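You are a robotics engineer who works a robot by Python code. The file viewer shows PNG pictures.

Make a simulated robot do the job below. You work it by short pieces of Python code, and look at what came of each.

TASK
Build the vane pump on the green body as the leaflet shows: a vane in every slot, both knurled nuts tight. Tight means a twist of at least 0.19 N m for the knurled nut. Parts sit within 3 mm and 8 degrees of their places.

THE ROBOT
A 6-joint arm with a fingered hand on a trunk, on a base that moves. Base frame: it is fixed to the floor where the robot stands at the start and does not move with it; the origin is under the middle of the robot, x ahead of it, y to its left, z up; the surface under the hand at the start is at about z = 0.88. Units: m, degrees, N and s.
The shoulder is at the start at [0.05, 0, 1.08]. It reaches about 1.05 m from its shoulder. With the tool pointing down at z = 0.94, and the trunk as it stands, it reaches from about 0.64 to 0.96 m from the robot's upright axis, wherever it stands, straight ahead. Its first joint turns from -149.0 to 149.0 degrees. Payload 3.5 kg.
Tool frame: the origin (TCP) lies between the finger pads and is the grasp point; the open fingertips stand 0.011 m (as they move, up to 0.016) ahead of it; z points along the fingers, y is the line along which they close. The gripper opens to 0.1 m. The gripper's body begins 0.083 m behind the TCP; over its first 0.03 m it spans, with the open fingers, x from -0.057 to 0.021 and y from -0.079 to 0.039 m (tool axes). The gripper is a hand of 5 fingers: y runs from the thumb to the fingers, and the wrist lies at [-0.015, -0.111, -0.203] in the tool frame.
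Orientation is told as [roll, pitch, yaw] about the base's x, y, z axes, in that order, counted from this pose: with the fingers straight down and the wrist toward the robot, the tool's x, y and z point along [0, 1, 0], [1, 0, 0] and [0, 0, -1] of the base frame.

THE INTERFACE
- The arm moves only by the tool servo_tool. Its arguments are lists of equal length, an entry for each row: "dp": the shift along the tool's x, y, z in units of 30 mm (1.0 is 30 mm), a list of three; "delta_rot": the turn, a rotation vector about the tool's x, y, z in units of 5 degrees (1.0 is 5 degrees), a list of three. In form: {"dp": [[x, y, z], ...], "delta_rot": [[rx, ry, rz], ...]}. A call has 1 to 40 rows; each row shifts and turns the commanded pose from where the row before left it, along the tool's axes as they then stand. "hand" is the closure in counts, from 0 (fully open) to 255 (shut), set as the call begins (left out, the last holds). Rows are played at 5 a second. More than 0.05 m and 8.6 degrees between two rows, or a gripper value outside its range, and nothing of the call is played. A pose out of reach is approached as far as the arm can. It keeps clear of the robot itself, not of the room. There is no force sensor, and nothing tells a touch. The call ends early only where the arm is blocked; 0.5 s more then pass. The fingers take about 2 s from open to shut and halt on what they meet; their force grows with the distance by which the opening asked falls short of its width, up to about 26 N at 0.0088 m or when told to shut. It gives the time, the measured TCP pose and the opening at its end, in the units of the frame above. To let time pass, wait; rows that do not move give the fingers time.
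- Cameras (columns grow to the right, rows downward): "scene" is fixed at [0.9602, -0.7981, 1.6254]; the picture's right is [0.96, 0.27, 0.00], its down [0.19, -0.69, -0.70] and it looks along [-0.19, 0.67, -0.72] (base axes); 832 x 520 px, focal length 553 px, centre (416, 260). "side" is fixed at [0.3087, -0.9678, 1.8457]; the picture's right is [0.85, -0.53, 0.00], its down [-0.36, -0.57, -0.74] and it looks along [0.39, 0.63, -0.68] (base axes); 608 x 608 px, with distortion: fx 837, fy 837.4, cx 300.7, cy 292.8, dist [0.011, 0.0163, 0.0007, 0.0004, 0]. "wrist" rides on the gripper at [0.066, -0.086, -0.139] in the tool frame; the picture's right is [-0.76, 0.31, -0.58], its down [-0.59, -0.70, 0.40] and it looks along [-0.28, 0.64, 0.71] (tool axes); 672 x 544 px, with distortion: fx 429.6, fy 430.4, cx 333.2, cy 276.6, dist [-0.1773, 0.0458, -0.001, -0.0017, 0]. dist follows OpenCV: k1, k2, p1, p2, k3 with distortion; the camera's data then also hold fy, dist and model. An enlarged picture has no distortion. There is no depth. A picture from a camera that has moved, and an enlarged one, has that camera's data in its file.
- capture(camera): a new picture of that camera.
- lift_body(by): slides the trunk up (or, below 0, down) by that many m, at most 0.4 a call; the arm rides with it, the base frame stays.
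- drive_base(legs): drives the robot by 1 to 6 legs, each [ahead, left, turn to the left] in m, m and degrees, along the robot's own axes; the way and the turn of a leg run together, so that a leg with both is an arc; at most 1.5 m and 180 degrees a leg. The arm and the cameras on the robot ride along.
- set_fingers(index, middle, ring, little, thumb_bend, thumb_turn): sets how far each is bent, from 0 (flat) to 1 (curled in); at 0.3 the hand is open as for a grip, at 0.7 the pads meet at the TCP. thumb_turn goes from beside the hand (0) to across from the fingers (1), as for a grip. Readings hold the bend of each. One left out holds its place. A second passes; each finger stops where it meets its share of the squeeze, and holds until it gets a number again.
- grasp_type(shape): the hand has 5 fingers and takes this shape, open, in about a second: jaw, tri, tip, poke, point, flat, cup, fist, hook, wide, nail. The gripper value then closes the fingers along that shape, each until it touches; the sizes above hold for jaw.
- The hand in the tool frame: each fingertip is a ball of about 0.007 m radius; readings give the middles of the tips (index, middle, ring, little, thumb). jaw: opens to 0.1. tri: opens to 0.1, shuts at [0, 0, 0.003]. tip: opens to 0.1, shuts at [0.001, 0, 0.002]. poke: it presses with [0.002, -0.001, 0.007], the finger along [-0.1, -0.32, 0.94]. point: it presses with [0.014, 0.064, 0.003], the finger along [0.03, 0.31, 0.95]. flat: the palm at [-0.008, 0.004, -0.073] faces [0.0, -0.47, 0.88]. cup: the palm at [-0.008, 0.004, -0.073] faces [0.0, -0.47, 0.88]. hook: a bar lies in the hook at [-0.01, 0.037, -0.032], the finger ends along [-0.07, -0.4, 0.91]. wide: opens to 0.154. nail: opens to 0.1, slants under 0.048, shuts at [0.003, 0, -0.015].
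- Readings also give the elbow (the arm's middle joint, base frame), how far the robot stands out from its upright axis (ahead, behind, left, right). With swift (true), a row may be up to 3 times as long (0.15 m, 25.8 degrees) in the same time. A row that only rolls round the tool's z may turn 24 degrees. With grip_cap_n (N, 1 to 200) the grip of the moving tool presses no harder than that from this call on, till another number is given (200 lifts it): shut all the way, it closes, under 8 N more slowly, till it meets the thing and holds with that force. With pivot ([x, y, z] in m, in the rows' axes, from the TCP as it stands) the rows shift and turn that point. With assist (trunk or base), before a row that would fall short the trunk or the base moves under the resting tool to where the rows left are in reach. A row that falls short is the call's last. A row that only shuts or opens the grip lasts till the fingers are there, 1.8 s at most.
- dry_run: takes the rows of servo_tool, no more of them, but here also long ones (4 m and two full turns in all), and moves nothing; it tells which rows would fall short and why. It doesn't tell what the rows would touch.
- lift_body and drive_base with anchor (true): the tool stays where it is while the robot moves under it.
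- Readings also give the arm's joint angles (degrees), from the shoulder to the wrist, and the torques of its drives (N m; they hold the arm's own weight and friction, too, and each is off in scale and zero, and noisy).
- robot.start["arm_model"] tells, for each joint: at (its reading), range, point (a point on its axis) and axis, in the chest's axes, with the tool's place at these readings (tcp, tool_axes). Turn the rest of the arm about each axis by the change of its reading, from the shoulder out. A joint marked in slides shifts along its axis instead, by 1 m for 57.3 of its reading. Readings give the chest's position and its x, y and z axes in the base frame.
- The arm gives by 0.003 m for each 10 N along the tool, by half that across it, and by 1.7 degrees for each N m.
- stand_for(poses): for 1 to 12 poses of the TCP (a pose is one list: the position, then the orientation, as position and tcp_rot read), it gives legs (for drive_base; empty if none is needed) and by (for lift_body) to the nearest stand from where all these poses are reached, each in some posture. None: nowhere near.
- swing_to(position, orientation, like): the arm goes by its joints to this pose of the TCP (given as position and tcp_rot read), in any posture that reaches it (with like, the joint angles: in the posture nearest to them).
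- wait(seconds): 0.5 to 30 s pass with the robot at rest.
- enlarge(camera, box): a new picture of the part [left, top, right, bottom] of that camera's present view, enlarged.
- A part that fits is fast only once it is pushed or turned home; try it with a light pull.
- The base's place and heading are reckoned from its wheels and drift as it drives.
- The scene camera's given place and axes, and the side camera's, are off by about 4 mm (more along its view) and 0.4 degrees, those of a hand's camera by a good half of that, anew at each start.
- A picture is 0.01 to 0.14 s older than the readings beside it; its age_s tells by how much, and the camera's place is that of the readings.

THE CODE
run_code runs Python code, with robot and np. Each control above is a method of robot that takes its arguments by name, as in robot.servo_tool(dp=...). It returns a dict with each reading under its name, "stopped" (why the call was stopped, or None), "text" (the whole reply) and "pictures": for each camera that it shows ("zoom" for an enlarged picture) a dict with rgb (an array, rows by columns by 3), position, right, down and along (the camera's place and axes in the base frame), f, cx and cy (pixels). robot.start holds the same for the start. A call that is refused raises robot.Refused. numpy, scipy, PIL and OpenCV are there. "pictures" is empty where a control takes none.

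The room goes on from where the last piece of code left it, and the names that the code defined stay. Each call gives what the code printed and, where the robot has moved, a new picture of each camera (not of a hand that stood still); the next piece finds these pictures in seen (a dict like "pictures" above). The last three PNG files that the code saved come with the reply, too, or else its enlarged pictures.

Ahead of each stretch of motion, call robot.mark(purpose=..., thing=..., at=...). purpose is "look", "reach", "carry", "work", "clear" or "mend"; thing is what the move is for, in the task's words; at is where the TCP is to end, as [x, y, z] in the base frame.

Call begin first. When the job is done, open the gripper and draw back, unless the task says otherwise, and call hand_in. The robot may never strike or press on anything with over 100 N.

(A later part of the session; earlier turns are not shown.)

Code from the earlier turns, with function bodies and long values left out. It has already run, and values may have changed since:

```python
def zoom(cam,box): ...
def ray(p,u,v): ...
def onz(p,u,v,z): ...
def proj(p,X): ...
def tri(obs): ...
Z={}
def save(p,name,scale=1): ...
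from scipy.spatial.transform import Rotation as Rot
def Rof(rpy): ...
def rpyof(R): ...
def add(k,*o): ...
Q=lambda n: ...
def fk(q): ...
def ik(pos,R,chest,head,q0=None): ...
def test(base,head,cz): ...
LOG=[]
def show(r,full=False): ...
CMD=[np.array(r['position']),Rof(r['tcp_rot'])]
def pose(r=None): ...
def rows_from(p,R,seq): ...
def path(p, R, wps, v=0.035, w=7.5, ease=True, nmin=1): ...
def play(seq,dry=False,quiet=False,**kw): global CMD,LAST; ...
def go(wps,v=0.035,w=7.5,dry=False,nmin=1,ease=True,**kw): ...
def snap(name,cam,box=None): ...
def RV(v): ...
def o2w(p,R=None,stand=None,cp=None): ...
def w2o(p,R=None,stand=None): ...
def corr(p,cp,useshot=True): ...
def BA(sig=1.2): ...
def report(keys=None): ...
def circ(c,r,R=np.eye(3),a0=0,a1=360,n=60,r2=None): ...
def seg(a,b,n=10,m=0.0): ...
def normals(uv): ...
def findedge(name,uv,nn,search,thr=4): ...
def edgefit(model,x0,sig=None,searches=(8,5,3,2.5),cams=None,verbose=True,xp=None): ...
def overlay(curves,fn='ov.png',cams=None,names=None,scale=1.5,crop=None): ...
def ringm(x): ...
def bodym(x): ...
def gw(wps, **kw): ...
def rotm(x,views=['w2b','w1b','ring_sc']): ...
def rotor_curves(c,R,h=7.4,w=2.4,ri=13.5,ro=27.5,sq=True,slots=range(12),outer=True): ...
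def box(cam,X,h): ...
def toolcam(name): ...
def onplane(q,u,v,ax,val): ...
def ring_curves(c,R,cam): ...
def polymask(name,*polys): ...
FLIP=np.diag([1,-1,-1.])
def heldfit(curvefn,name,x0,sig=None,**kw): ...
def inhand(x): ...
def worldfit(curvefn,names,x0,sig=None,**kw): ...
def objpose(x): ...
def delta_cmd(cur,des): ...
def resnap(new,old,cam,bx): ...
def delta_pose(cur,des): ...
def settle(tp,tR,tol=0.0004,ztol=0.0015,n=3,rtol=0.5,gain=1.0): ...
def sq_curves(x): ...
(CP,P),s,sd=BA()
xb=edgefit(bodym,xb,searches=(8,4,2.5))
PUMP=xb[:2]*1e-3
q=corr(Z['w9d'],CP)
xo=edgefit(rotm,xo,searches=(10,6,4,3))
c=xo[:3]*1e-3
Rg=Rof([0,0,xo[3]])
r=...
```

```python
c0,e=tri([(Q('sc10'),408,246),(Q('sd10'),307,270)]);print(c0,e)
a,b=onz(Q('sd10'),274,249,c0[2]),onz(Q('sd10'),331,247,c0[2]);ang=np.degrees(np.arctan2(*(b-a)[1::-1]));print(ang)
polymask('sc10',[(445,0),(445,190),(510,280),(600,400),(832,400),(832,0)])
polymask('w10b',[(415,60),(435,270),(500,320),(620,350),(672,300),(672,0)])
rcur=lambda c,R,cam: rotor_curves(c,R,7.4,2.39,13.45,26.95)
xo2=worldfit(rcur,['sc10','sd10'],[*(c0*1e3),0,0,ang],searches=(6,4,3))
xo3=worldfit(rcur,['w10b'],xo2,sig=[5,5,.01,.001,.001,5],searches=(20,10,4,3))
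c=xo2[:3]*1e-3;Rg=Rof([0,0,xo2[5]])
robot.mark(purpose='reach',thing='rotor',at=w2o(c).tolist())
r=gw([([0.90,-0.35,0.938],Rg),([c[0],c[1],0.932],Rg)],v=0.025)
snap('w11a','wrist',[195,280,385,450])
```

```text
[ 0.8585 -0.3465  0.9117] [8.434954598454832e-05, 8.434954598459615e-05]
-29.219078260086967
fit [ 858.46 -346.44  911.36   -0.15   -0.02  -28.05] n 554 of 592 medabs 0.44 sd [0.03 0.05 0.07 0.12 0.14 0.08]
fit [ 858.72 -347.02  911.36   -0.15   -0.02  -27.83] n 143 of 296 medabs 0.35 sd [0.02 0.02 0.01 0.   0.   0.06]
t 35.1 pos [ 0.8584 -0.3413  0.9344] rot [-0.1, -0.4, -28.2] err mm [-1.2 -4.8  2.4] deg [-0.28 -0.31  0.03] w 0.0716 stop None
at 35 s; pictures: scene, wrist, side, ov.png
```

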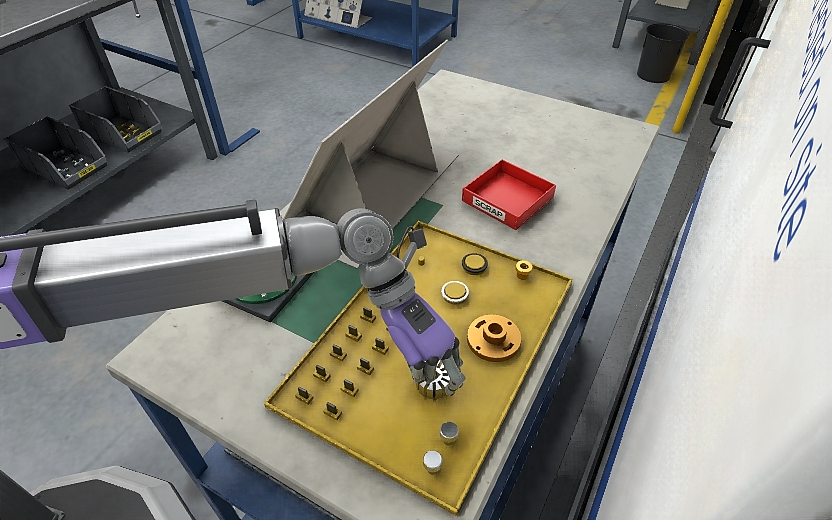

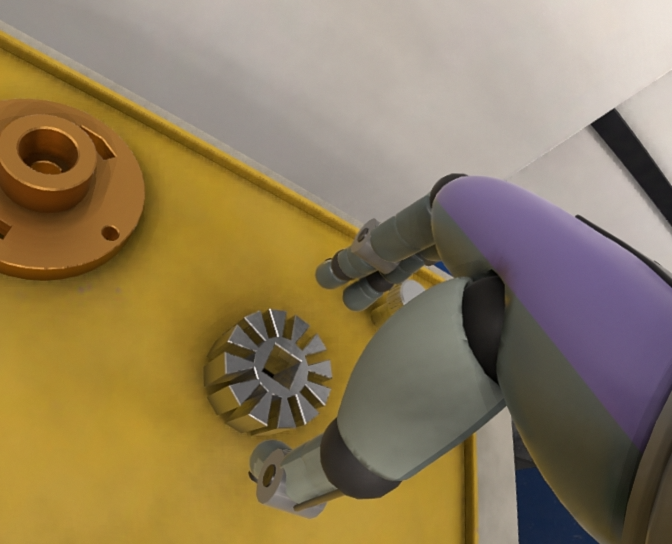

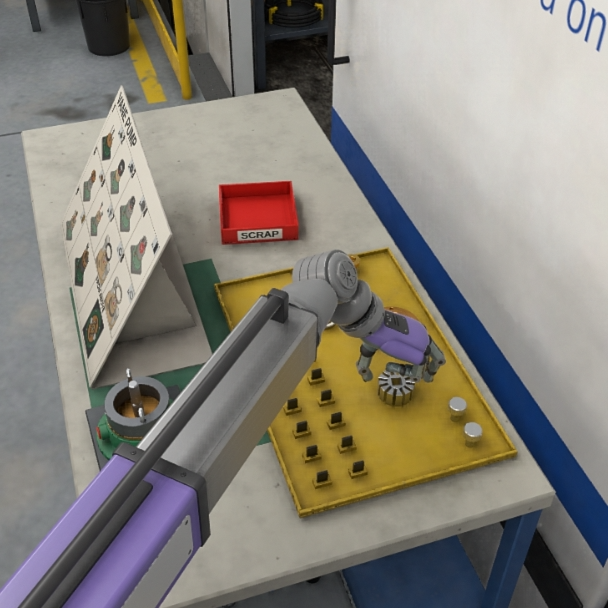

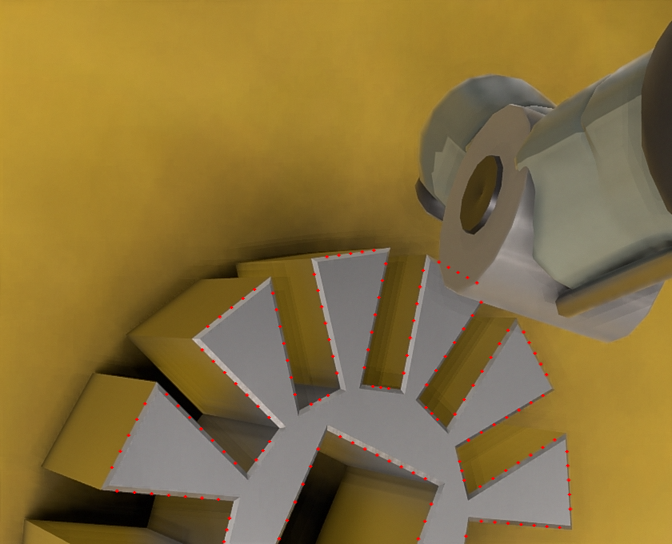

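```python
SH=np.array([0.137,-0.679,1.171])
def wristp(p,R): return p+R@np.array([-0.015,-0.111,-0.203])
def sph(p,R):
    d=wristp(p,R)-SH;return np.array([np.arctan2(d[1],d[0]),np.linalg.norm(d),np.arcsin(d[2]/np.linalg.norm(d))])
def errlog(i0=0):
    prev=None
    for i,(p,R,r) in enumerate(LOG):
        a=sph(p,R);b=sph(*pose(r));sc=np.array([a[1],1,a[1]])*1e3
        if i>=i0: print(i,'L %.2f'%a[1],'cmd step',np.round((a-prev)*sc,1) if prev is not None else '','err tan/rad/up',np.round((b-a)*sc,1),'rot',np.round(np.degrees(Rot.from_matrix(pose(r)[1]@R.T).as_rotvec()),2),'tq',r['joint torques'])
        prev=a
errlog()
xt=heldfit(rcur,'w11a',[*(o2w(*pose())[1].T@(c-o2w(pose()[0]))*1e3),0,0,0],searches=(8,5,3))
print(o2w(*pose())[1].T@(c-o2w(pose()[0]))*1e3)
```

```text
0 L 0.65 cmd step  err tan/rad/up [ 1.  -1.9 -0.3] rot [-0.13 -0.15  0.2 ] tq [0.0, 18.6, -1.38, 3.74, -0.68, 0.31, -0.02]
1 L 0.70 cmd step [  29.7   52.9 -142.9] err tan/rad/up [0.9 0.3 1.8] rot [-0.22 -0.03  0.05] tq [-0.61, 19.03, -0.84, -1.96, -0.61, 0.22, 0.04]
2 L 0.70 cmd step [ -0.2  -0.5 -24.8] err tan/rad/up [-0.8 -0.2  1.8] rot [-0.22 -0.03 -0.  ] tq [-0.42, 18.88, -1.48, -3.6, -0.72, 0.11, 0.02]
3 L 0.70 cmd step [0. 0. 0.] err tan/rad/up [ 0.2 -0.2  2.7] rot [-0.33 -0.23 -0.  ] tq [-3.3, 16.85, -0.91, -3.65, 0.57, -0.15, -0.14]
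4 L 0.70 cmd step [ 0.  -3.1 49.8] err tan/rad/up [-0.  -1.2 -2.6] rot [-0.2   0.11  0.1 ] tq [0.41, 23.25, -1.15, -1.26, -1.44, 0.24, 0.02]
5 L 0.52 cmd step [ 261.8 -180.7   55.2] err tan/rad/up [ 2.2 -1.8 -0. ] rot [ 0.02 -0.2   0.2 ] tq [0.06, 18.08, -1.35, 1.9, -0.87, 1.11, 0.03]
6 L 0.52 cmd step [ 2.7  6.6 -2.2] err tan/rad/up [ 0.9 -1.8  1. ] rot [-0.06 -0.09 -0.04] tq [0.23, 17.83, -1.22, 1.91, -0.97, 0.94, -0.02]
7 L 0.53 cmd step [ 3.2  2.1 -1.9] err tan/rad/up [ 1.  -2.1 -0.6] rot [-0.07 -0.03  0.32] tq [0.12, 18.09, -1.5, 1.89, -1.1, 0.9, 0.04]
8 L 0.53 cmd step [-0.7 -0.2  1.7] err tan/rad/up [ 0.6 -2.2  0.5] rot [-0.07 -0.03  0.32] tq [0.09, 18.48, -0.79, 2.61, -1.09, 0.9, 0.16]
9 L 0.53 cmd step [ 0.4  0.1 -1.1] err tan/rad/up [ 0.4 -2.2  0.7] rot [-0.07 -0.03  0.32] tq [-0.16, 18.42, -1.85, 2.87, -1.05, 0.99, -0.06]
10 L 0.53 cmd step [  0.   -0.7 -10. ] err tan/rad/up [ 0.6 -2.4 -0.7] rot [-0.07 -0.03  0.32] tq [0.27, 18.4, -0.76, 1.4, -1.07, 0.93, 0.09]
11 L 0.52 cmd step [  0.   -0.7 -40.5] err tan/rad/up [ 1.3 -2.6  0.9] rot [-0.07 -0.03  0.32] tq [0.92, 18.3, -0.89, 0.3, -1.32, 0.94, 0.08]
12 L 0.52 cmd step [ 0.   0.1 -3. ] err tan/rad/up [ 0.1 -2.5  2.9] rot [-0.17 -0.04  0.22] tq [0.6, 15.31, -1.35, -1.89, -0.56, 0.52, -0.06]
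13 L 0.52 cmd step [0. 0. 0.] err tan/rad/up [-0.4 -2.7  0.1] rot [-0.09  0.17  0.32] tq [-0.37, 15.12, -1.3, -1.35, -0.52, 0.45, 0.1]
14 L 0.52 cmd step [-13.8  -5.4  81.4] err tan/rad/up [ 0.2 -0.7  1.3] rot [-0.31  0.07 -0.01] tq [-0.24, 14.75, -1.15, 2.98, -0.54, 0.46, -0.03]
15 L 0.78 cmd step [-426.2  260.8 -138.9] err tan/rad/up [-0.  -1.1 -1.1] rot [-0.18 -0.13  0.11] tq [-0.97, 22.15, -1.05, -1.67, -0.54, 0.41, 0.04]
16 L 0.73 cmd step [ 60.8 -53.1  -0.6] err tan/rad/up [-2.1 -4.1  1.5] rot [-0.28 -0.31  0.03] tq [0.4, 19.52, -0.93, -1.37, -0.46, 0.58, -0.04]
fit [ 5.29 -0.42 22.39  0.53  0.16  0.03] n 296 of 296 medabs 0.26 sd [0.06 0.08 0.16 0.12 0.12 0.05]
[ 4.8683 -1.4129 23.0266]
at 35 s; pictures: ov.png
```

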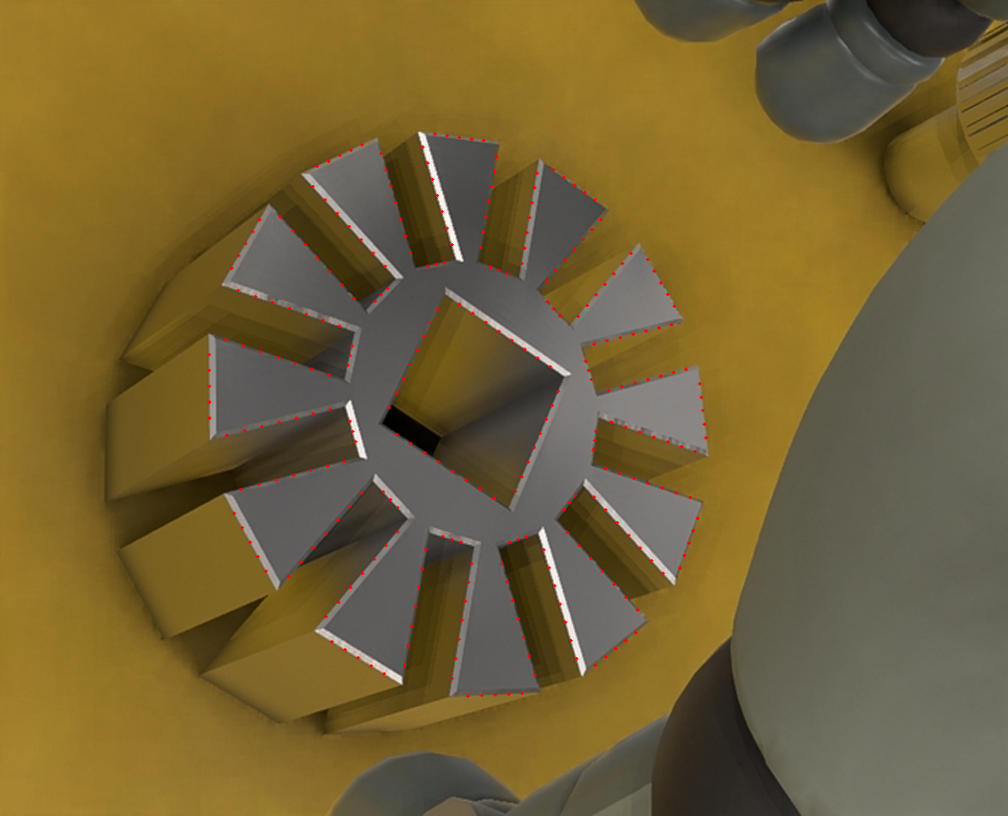

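```python
p,R=pose();tp=p+R@np.array([0.0052,-0.0007,0.0226+0.0003]);tR=w2o(c,Rg)[1]
r=go([(CMD[0]+(tp-p)*[1,1,0]+[0,0,-0.008],CMD[1]),(CMD[0]+tp-p,CMD[1])],v=0.008)
settle(tp,pose()[1],tol=0.001,ztol=0.001,n=2)
snap('w12a','wrist',[215,275,385,445]);p,R=pose()
xt=heldfit(rcur,'w12a',[*(R.T@(tp-p)*1e3),0,0,0],searches=(8,5,3))
if np.linalg.norm(xt[:2])<2 and abs(xt[2])<1.7:
    r=go([(CMD[0],CMD[1])],hand=255);print(r['fingertips'])
    snap('w13a','wrist',[215,275,385,445]);xt=heldfit(rcur,'w13a',xt,searches=(12,8,5,3))
```

```text
t 36.5 pos [ 0.8599 -0.3342  0.9097] rot [-0.2, -0.3, -28.2] err mm [-1.6 -2.5  0.6] deg [-0.32 -0.17  0.03] w 0.0716 stop None
t 37.2 pos [ 0.86   -0.3366  0.9109] rot [-0.1, -0.3, -28.2] err mm [-2.  -2.7  0. ] deg [-0.23 -0.22  0.03] w 0.0716 stop None
  left [0.36 0.1  0.59]
fit [ 0.31  0.69 -0.37 -2.65 -0.59  1.02] n 98 of 296 medabs 0.56 sd [0.13 0.21 0.3  0.29 0.24 0.12]
t 39.1 pos [ 0.86   -0.3365  0.9104] rot [-0.2, -0.3, -28.2] err mm [-2.  -2.6 -0.5] deg [-0.32 -0.17  0.03] w 0.0568 stop None
[[0.0085, 0.0349, 0.0049], [-0.0092, 0.0323, 0.0045], [-0.024, -0.0173, -0.0426], [-0.0328, -0.0167, -0.0502], [0.0011, -0.0302, 0.0026]]
fit [ 0.82 -1.8   0.13  0.59  0.2  -0.95] n 244 of 296 medabs 0.37 sd [0.07 0.1  0.16 0.11 0.13 0.06]
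at 39 s; pictures: scene, wrist, side, ov.png
```

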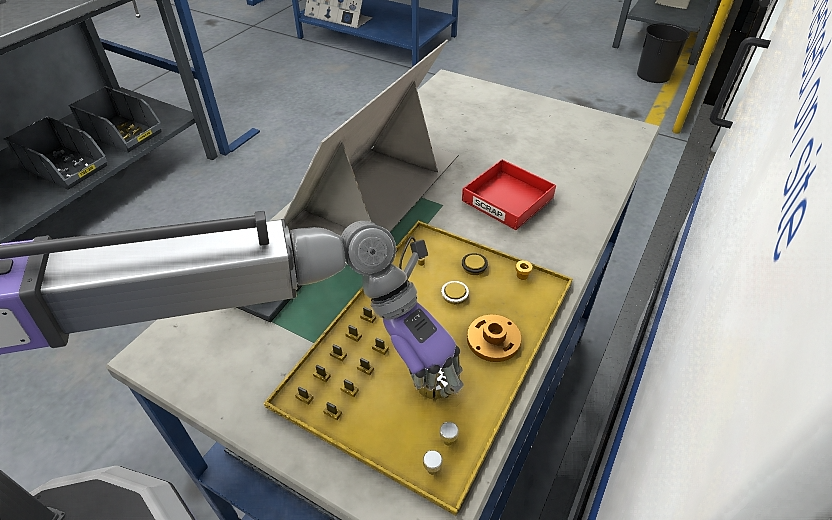

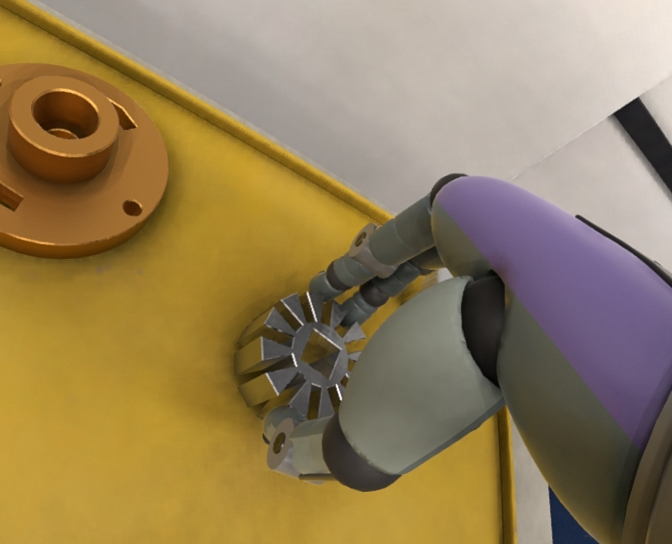

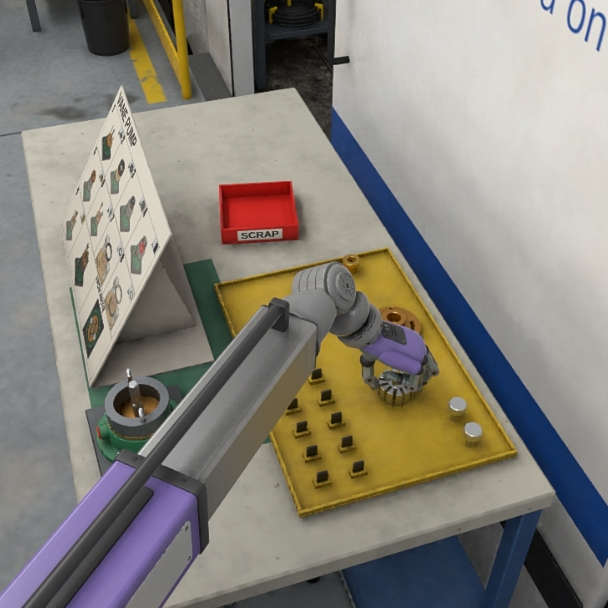

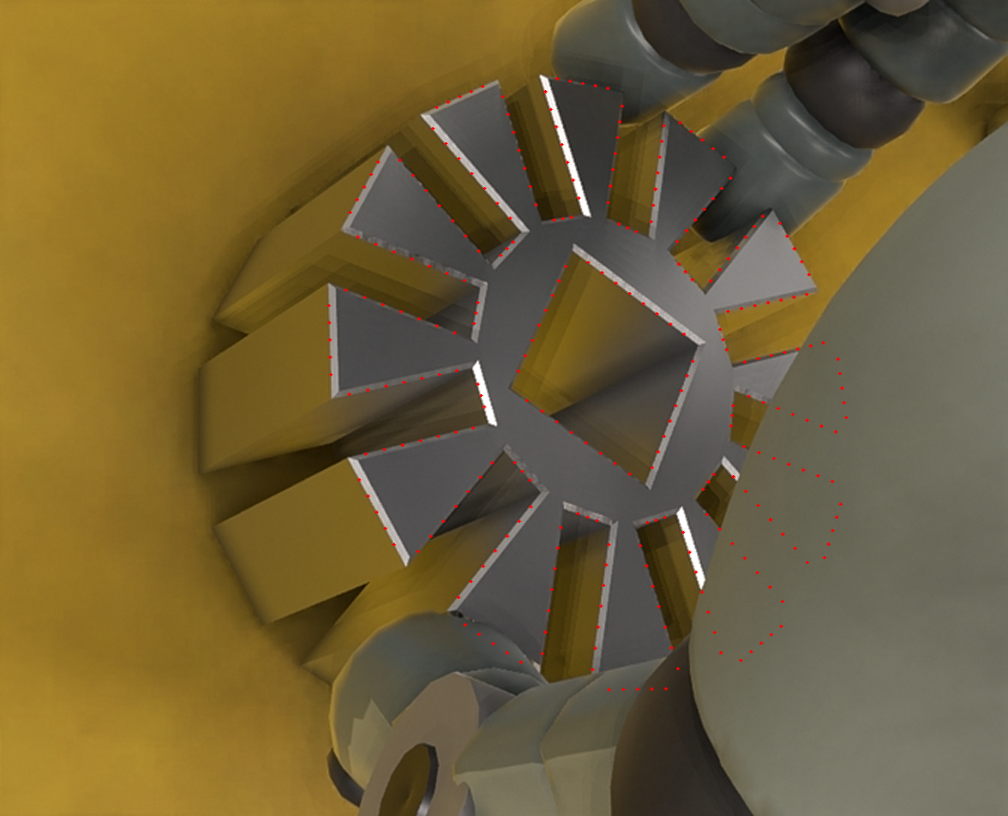

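```python
def tipcurves(name,tips=None,rad=0.007):
    q=toolcam(name);o=[]
    for t in (tips or Z[name]['tips']):
        d=np.array(t)-q['position'];d/=np.linalg.norm(d);a=np.cross(d,[0,0,1]);a/=np.linalg.norm(a);b=np.cross(d,a)
        o.append((name,circ(t,rad,np.stack([a,b,d],1),n=40),(0,255,255)))
    return o,{name:q}
robot.mark(purpose='carry',thing='rotor',at=[0.507,-0.21,0.975])
r=go([(CMD[0]+[0,0,0.045],CMD[1])],v=0.012);print(r['fingertips'],r['bend'])
snap('w14a','wrist',[215,265,395,465]);xt=heldfit(rcur,'w14a',xt,searches=(12,8,5,3))
o,cm=tipcurves('w14a');overlay(o,'tips.png',cams=cm)
```

```text
t 40.6 pos [ 0.8595 -0.3351  0.9567] rot [-0.1, -0.3, -28.2] err mm [-2.5 -1.2  0.8] deg [-0.23 -0.22  0.03] w 0.0487 stop None
[[0.0077, 0.0318, 0.0055], [-0.0095, 0.0306, 0.0033], [-0.0229, -0.0191, -0.0558], [-0.0321, -0.0172, -0.0635], [0.0009, -0.0285, 0.0028]] [0.48, 0.51, 1.0, 1.0, 0.55, 1.0]
fit [ 0.66  1.02  0.38  0.14 -1.83 -1.55] n 243 of 296 medabs 0.26 sd [0.08 0.12 0.19 0.14 0.15 0.07]
at 41 s; pictures: scene, wrist, side, ov.png, tips.png
```

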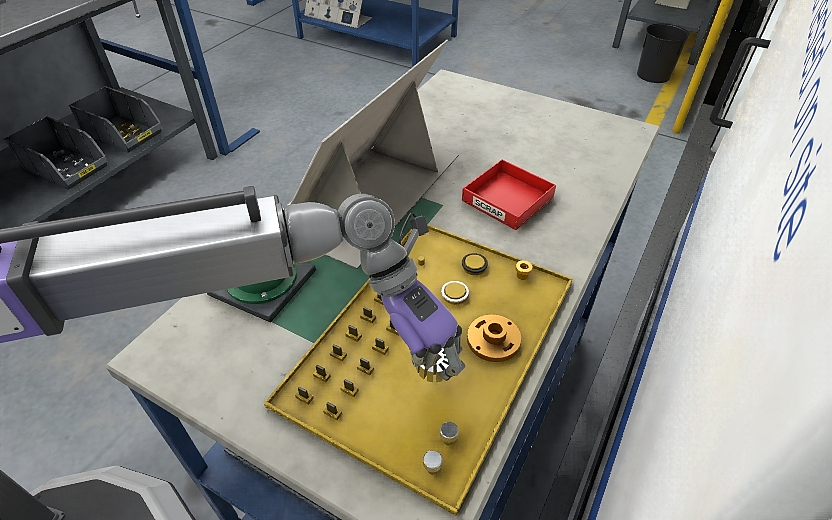

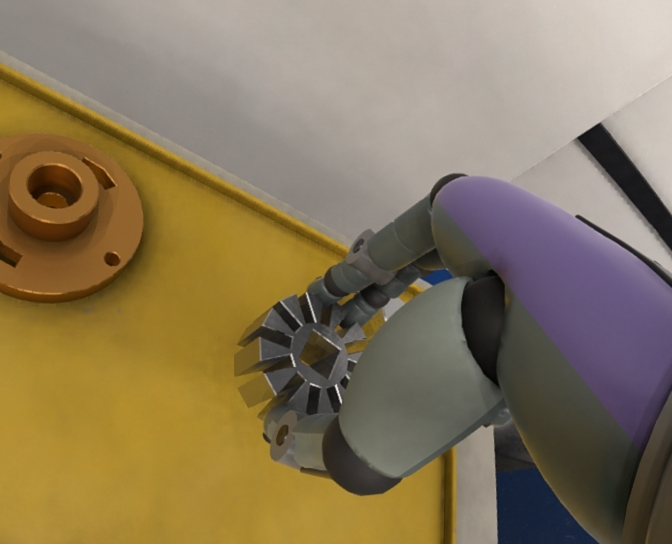

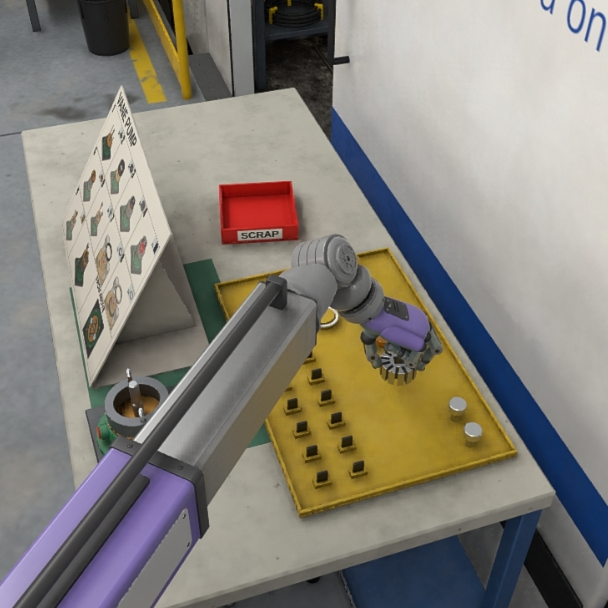

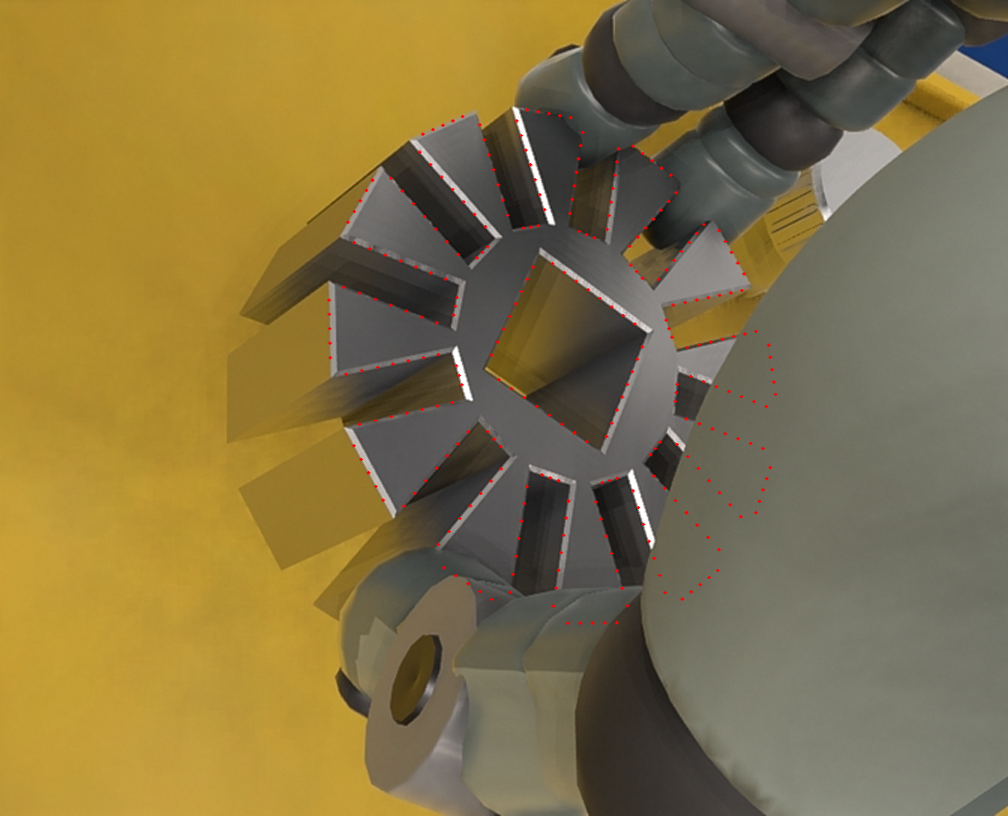

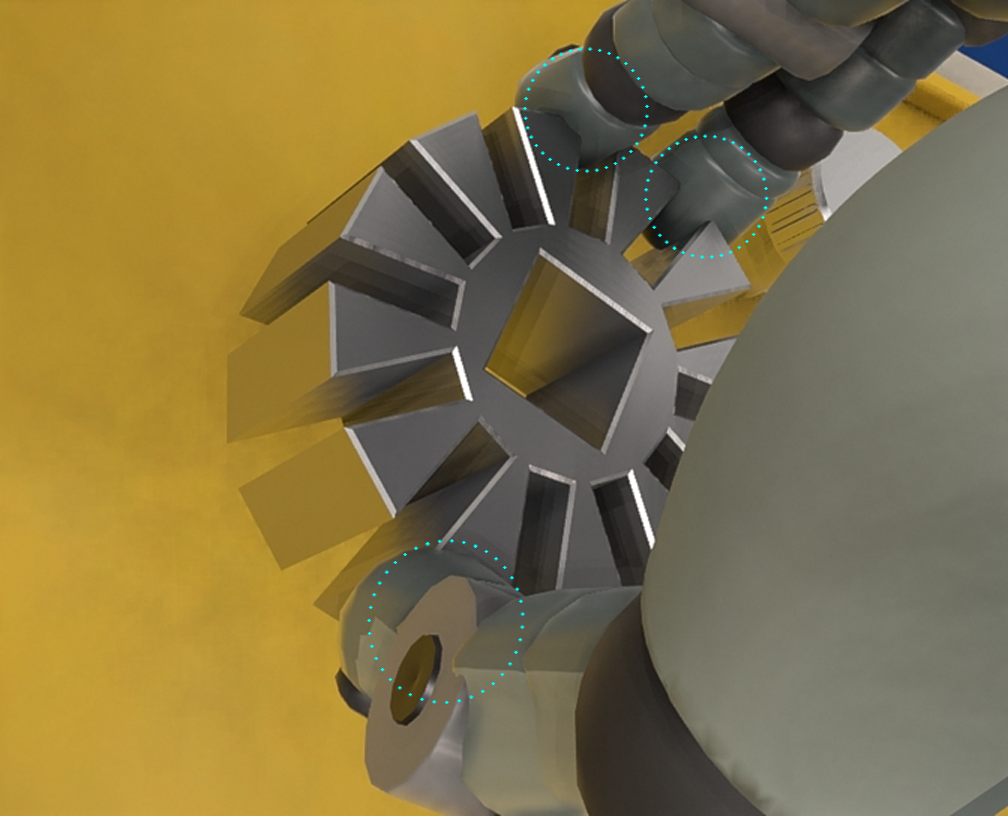

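```python
BIAS=np.array([-0.0016,-0.0014,0.0005]);RB=RV([-0.2,-0.12,0.08])
def gb(wps,**kw):
    # world waypoints for the measured pose; the standing offset of the command is taken out
    o=[]
    for a,b in wps:
        p,R=w2o(a,Rof([0,0,b]) if np.isscalar(b) else b);o.append((p-BIAS,RB.T@R))
    return go(o,**kw)
def tool_for(c,Ro,xh):
    ch,Rh=inhand(xh);R=Ro@Rh.T;return np.array(c)-R@ch,R
SQ=xb[3]
p1,R1=tool_for([*PUMP,1.028],RV([0,0,SQ]),xt);print(p1,rpyof(R1))
r=gb([([0.80,-0.325,1.02],-25),(p1+[0.04,-0.02,0.018],R1),(p1+[0,0,0.012],R1),(p1,R1)],v=0.03)
pw=np.array([*PUMP,1.0])
snap('w15a','wrist',[215,265,395,465]);snap('sc15','scene',box('scene',pw,70));snap('sd15','side',box('side',pw,51))
```

```text
[ 0.5049 -0.2211  1.0284] [ 1.8254 -0.1361 -9.3666]
t 44.8 pos [ 0.5065 -0.2101  1.0285] rot [2.0, -0.1, -9.4] err mm [-1.5 -1.4  0.6] deg [-0.02 -0.11  0.22] w 0.0468 stop None
at 45 s; pictures: scene, wrist, side, 108_zoom.png, 109_zoom.png, 110_zoom.png
```

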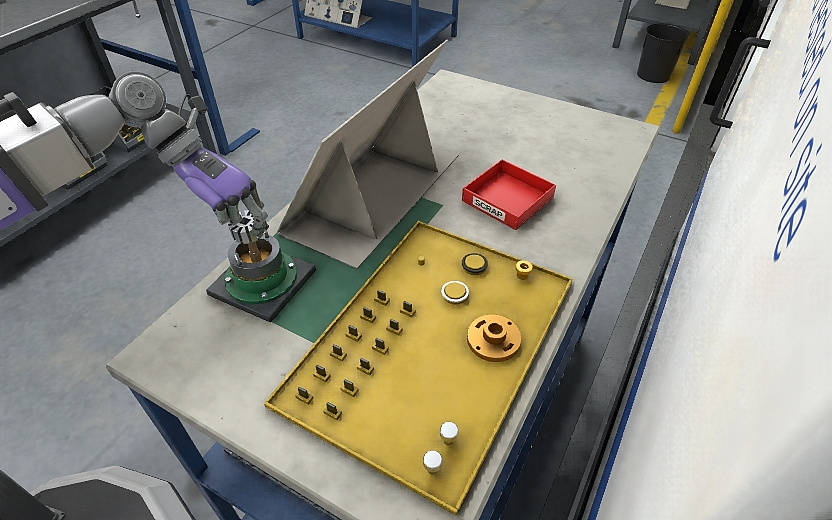

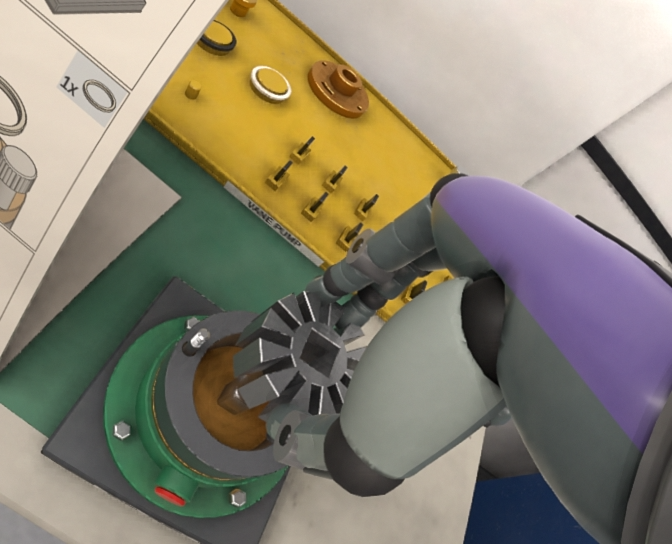

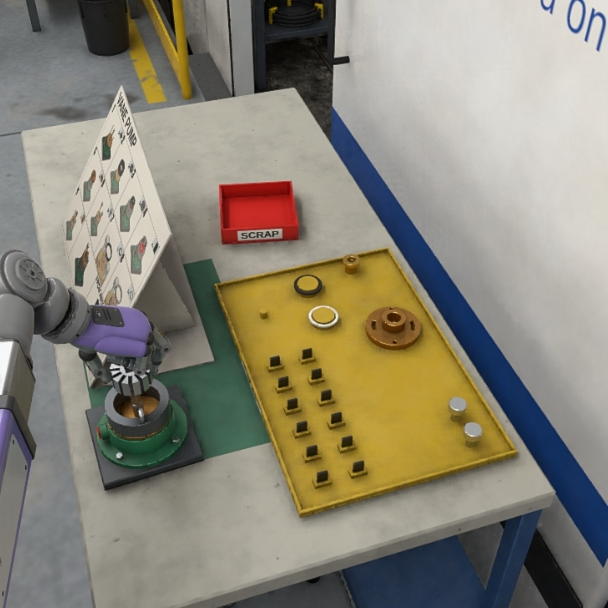

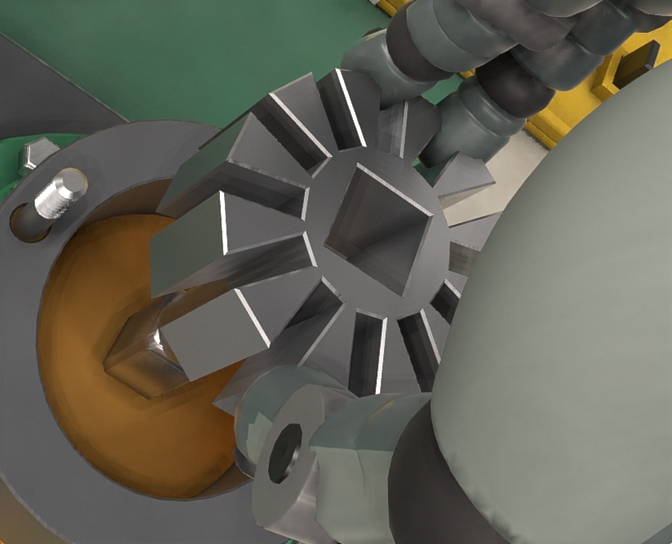

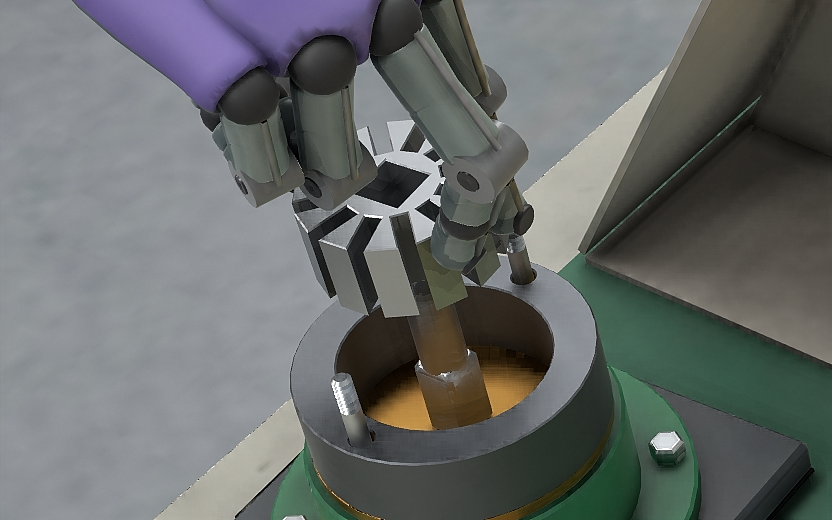

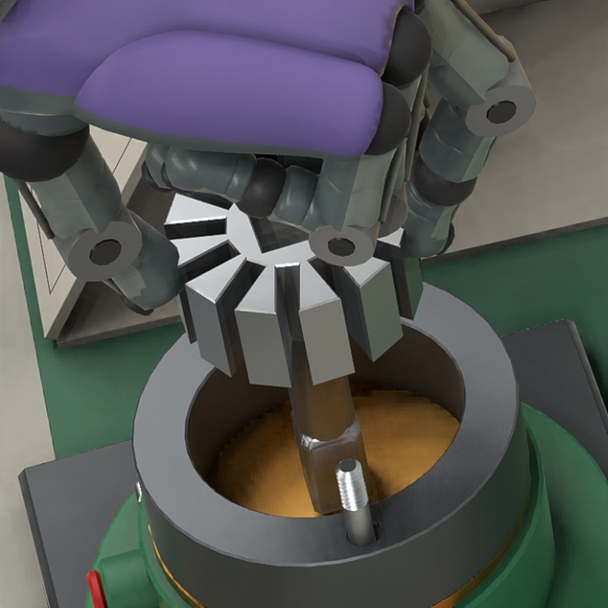

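```python
polymask('sc15',[(60,0),(520,0),(540,240),(470,280),(430,265),(438,165),(375,60),(378,180),(335,215),(290,195),(240,210),(195,110)])
polymask('sd15',[(0,0),(608,0),(545,130),(460,255),(405,258),(400,225),(375,265),(310,262),(300,225),(165,190),(180,290),(140,320),(0,200)])
xt=heldfit(rcur,'w15a',xt,searches=(8,5,3))
p,R=o2w(*pose());ch,Rh=inhand(xt);cw=p+R@ch;Rw=R@Rh
def xof(c,R):
    n=R[:,2];tilt=np.cross([0,0,1],n);t=np.degrees(tilt[:2]);Rr=RV([*t,0]).T@R
    return np.r_[c*1e3,t,np.degrees(np.arctan2(Rr[1,0],Rr[0,0]))]
print(xof(cw,Rw))
def rcur2(c,R,cam):
    o=rcur(c,R,cam);d=R.T@(cam['position']-c);w=2.39;xo_=np.sqrt(26.95**2-w*w)
    for k in range(12):
        Rk=RV([0,0,15+30*k]);a=Rk@[xo_,w,-24.5];b=Rk@RV([0,0,30])@[xo_,-w,-24.5];m=(a+b)[:2];m/=np.linalg.norm(m)
        if m@d[:2]/np.linalg.norm(d[:2])>0.5:
            o.append(c+seg(a,b,5,.2)@R.T*1e-3)
            for e_ in(a,b): o.append(c+seg(e_,e_*[1,1,0],8,.15)@R.T*1e-3)
    return o
xw=worldfit(rcur2,['sc15','sd15'],xof(cw,Rw),searches=(8,5,3));print(PUMP,SQ)
```

```text
fit [ 0.1   0.97  0.06 -4.83  5.45  0.12] n 141 of 296 medabs 0.81 sd [0.12 0.2  0.3  0.26 0.25 0.1 ]
[ 505.974  -221.2216 1028.4498    6.5307   -6.0439   80.8134]
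fit [ 506.41 -221.83 1029.93    1.25   -0.14   81.71] n 402 of 760 medabs 0.40 sd [0.03 0.05 0.06 0.13 0.16 0.12]
[ 0.506  -0.2206] 79.08122001222061
at 45 s; pictures: ov.png
```

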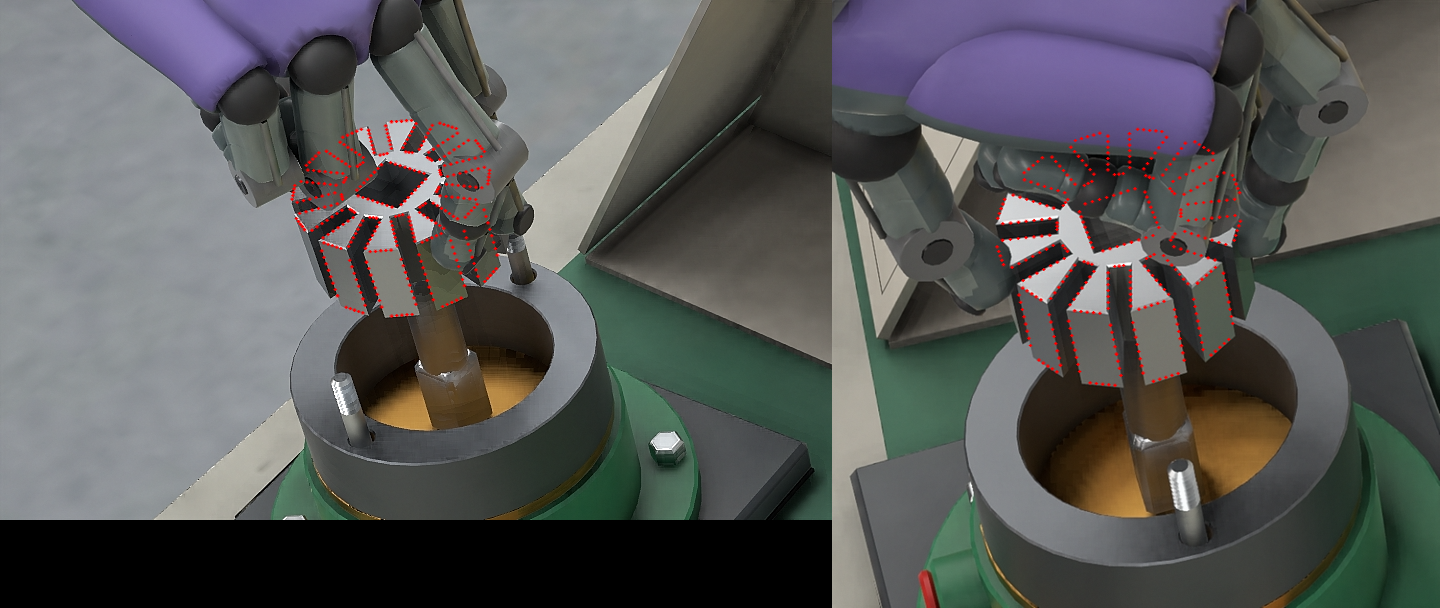

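```python
def x_inhand(xw,name=None):
    p,R=o2w(*(pose() if name is None else Z[name]['tcp']));c,Ro=objpose(xw);ch=R.T@(c-p);Rh=R.T@Ro
    n=-Rh[:,2];t=np.degrees(np.cross([0,0,1],n)[:2]);Rr=(RV([*t,0])@FLIP).T@Rh
    return np.r_[ch*1e3,t,np.degrees(np.arctan2(Rr[1,0],Rr[0,0]))]
xh=x_inhand(xw);print(xh)
polymask('w15a',[(672,50),(560,130),(480,240),(435,350),(425,392),(350,392),(300,362),(240,385),(225,544),(672,544)])
xt=heldfit(rcur2,'w15a',xh,searches=(20,12,8,5,3))
tp,tR=delta_pose(objpose(xw),(np.array([*PUMP,1.026]),RV([0,0,SQ])))
e=settle(tp,tR,tol=0.0007,n=2)
if np.linalg.norm(e[:2])<0.001:
    r=go([(CMD[0]+[0,0,-0.012],CMD[1])],v=0.004);print(r['joint torques'])
snap('w16a','wrist',[215,265,395,465]);snap('sc16','scene',box('scene',pw,70));snap('sd16','side',box('side',pw,51))
Z['w16a']['mask']=Z['w15a']['mask']
xt=heldfit(rcur2,'w16a',xt,searches=(12,8,5,3))
p,R=o2w(*pose());ch,Rh=inhand(xh)
xw=worldfit(rcur2,['sc16','sd16'],xof(p+R@ch,R@Rh),searches=(6,4,3))
```

```text
[-0.3738  1.5042 -1.4441  0.1615 -0.7448  0.9265]
fit [-0.12  1.17 -2.05  0.23 -0.74  0.73] n 300 of 380 medabs 0.31 sd [0.05 0.07 0.11 0.11 0.1  0.06]
t 45.5 pos [ 0.5059 -0.2099  1.0241] rot [0.8, -0.1, -12.1] err mm [-1.7 -2.5  0.2] deg [ 0.04 -0.06  0.15] w 0.0468 stop None
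t 46.0 pos [ 0.5058 -0.2075  1.0246] rot [0.8, -0.1, -12.0] err mm [-2.1 -1.1  0.7] deg [ 0.04 -0.06  0.25] w 0.0468 stop None
  left [ 0.33 -1.37 -0.04]
fit [ 0.9   1.7  -1.15  0.21 -0.61 -0.68] n 300 of 380 medabs 0.30 sd [0.05 0.07 0.12 0.11 0.1  0.06]
fit [ 506.37 -219.35 1026.48    0.1    -0.08   77.67] n 546 of 760 medabs 0.51 sd [0.03 0.04 0.05 0.11 0.13 0.09]
at 46 s; pictures: scene, wrist, side, ov.png
```

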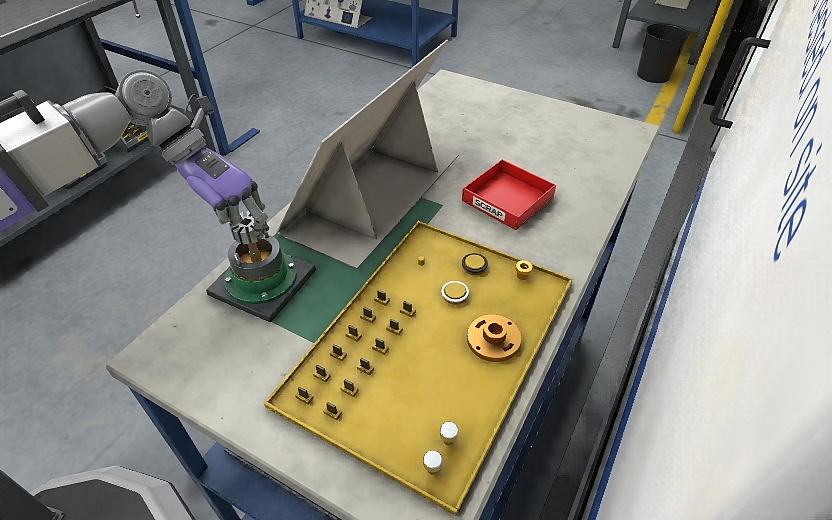

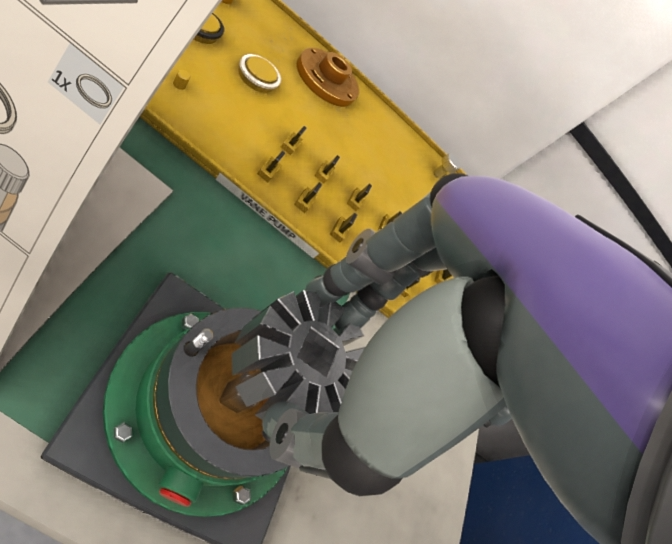

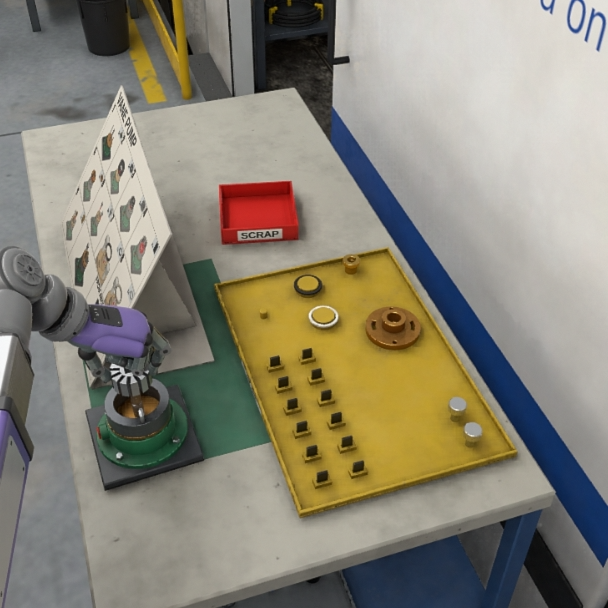

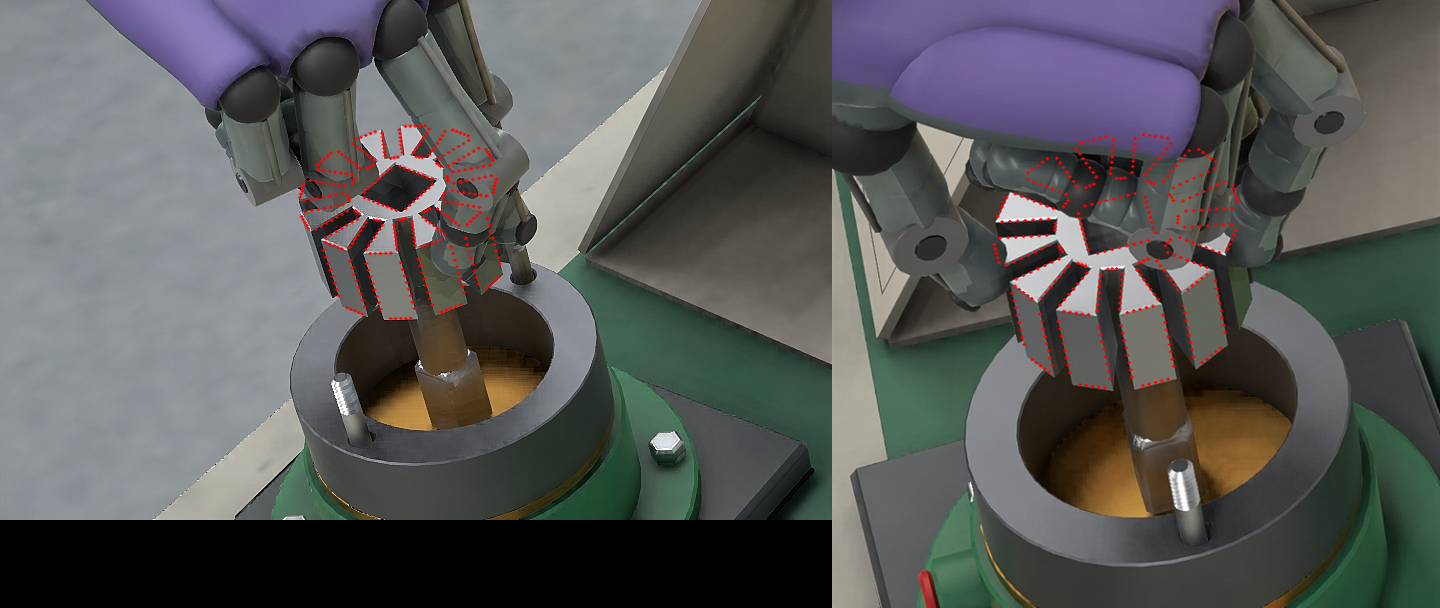

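```python
d=np.array([-0.0003,-0.0011,0]);R2=RV([0,0,0.8])@CMD[1]
r=go([(CMD[0]+d+[0,0,-0.002],R2),(CMD[0]+d+[0,0,-0.010],R2)],v=0.003);print(r['joint torques'])
if pose()[0][2]-CMD[0][2]<0.0025:
    r=go([(CMD[0]+[0,0,-0.026],R2)],v=0.006);print(r['joint torques'])
pw=np.array([*PUMP,0.975])
snap('w17a','wrist',[215,265,395,465]);snap('sc17','scene',box('scene',pw,70));snap('sd17','side',box('side',pw,51))
Z['w17a']['mask']=Z['w15a']['mask']
xt=heldfit(rcur2,'w17a',xt,searches=(20,12,8,5,3))
p,R=o2w(*pose());ch,Rh=inhand(xt);print(xof(p+R@ch,R@Rh))
xw=worldfit(rcur2,['sc17','sd17'],xof(p+R@ch,R@Rh),searches=(6,4,3))
```

```text
t 47.5 pos [ 0.5065 -0.21    1.0147] rot [0.7, -0.1, -11.4] err mm [-1.1 -2.5  0.8] deg [-0.06 -0.04  0.05] w 0.0468 stop None
[0.23, 16.6, -1.34, 1.69, -0.93, 0.49, -0.02]
t 49.1 pos [ 0.5062 -0.2089  0.9894] rot [0.7, -0.1, -11.4] err mm [-1.4 -1.4  1.5] deg [-0.06 -0.04  0.05] w 0.0467 stop None
[0.24, 16.29, -0.72, 0.44, -1.12, 0.45, 0.11]
fit [-0.45  1.5  -0.01  0.36 -1.07 -1.03] n 293 of 380 medabs 0.28 sd [0.05 0.07 0.12 0.11 0.1  0.06]
[ 506.0725 -220.6984  989.4041   -0.3169    0.3278   77.7436]
fit [ 506.7  -221.4   989.94   -0.22    0.08   77.9 ] n 533 of 760 medabs 0.55 sd [0.03 0.05 0.06 0.12 0.14 0.1 ]
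at 49 s; pictures: scene, wrist, side, ov.png
```

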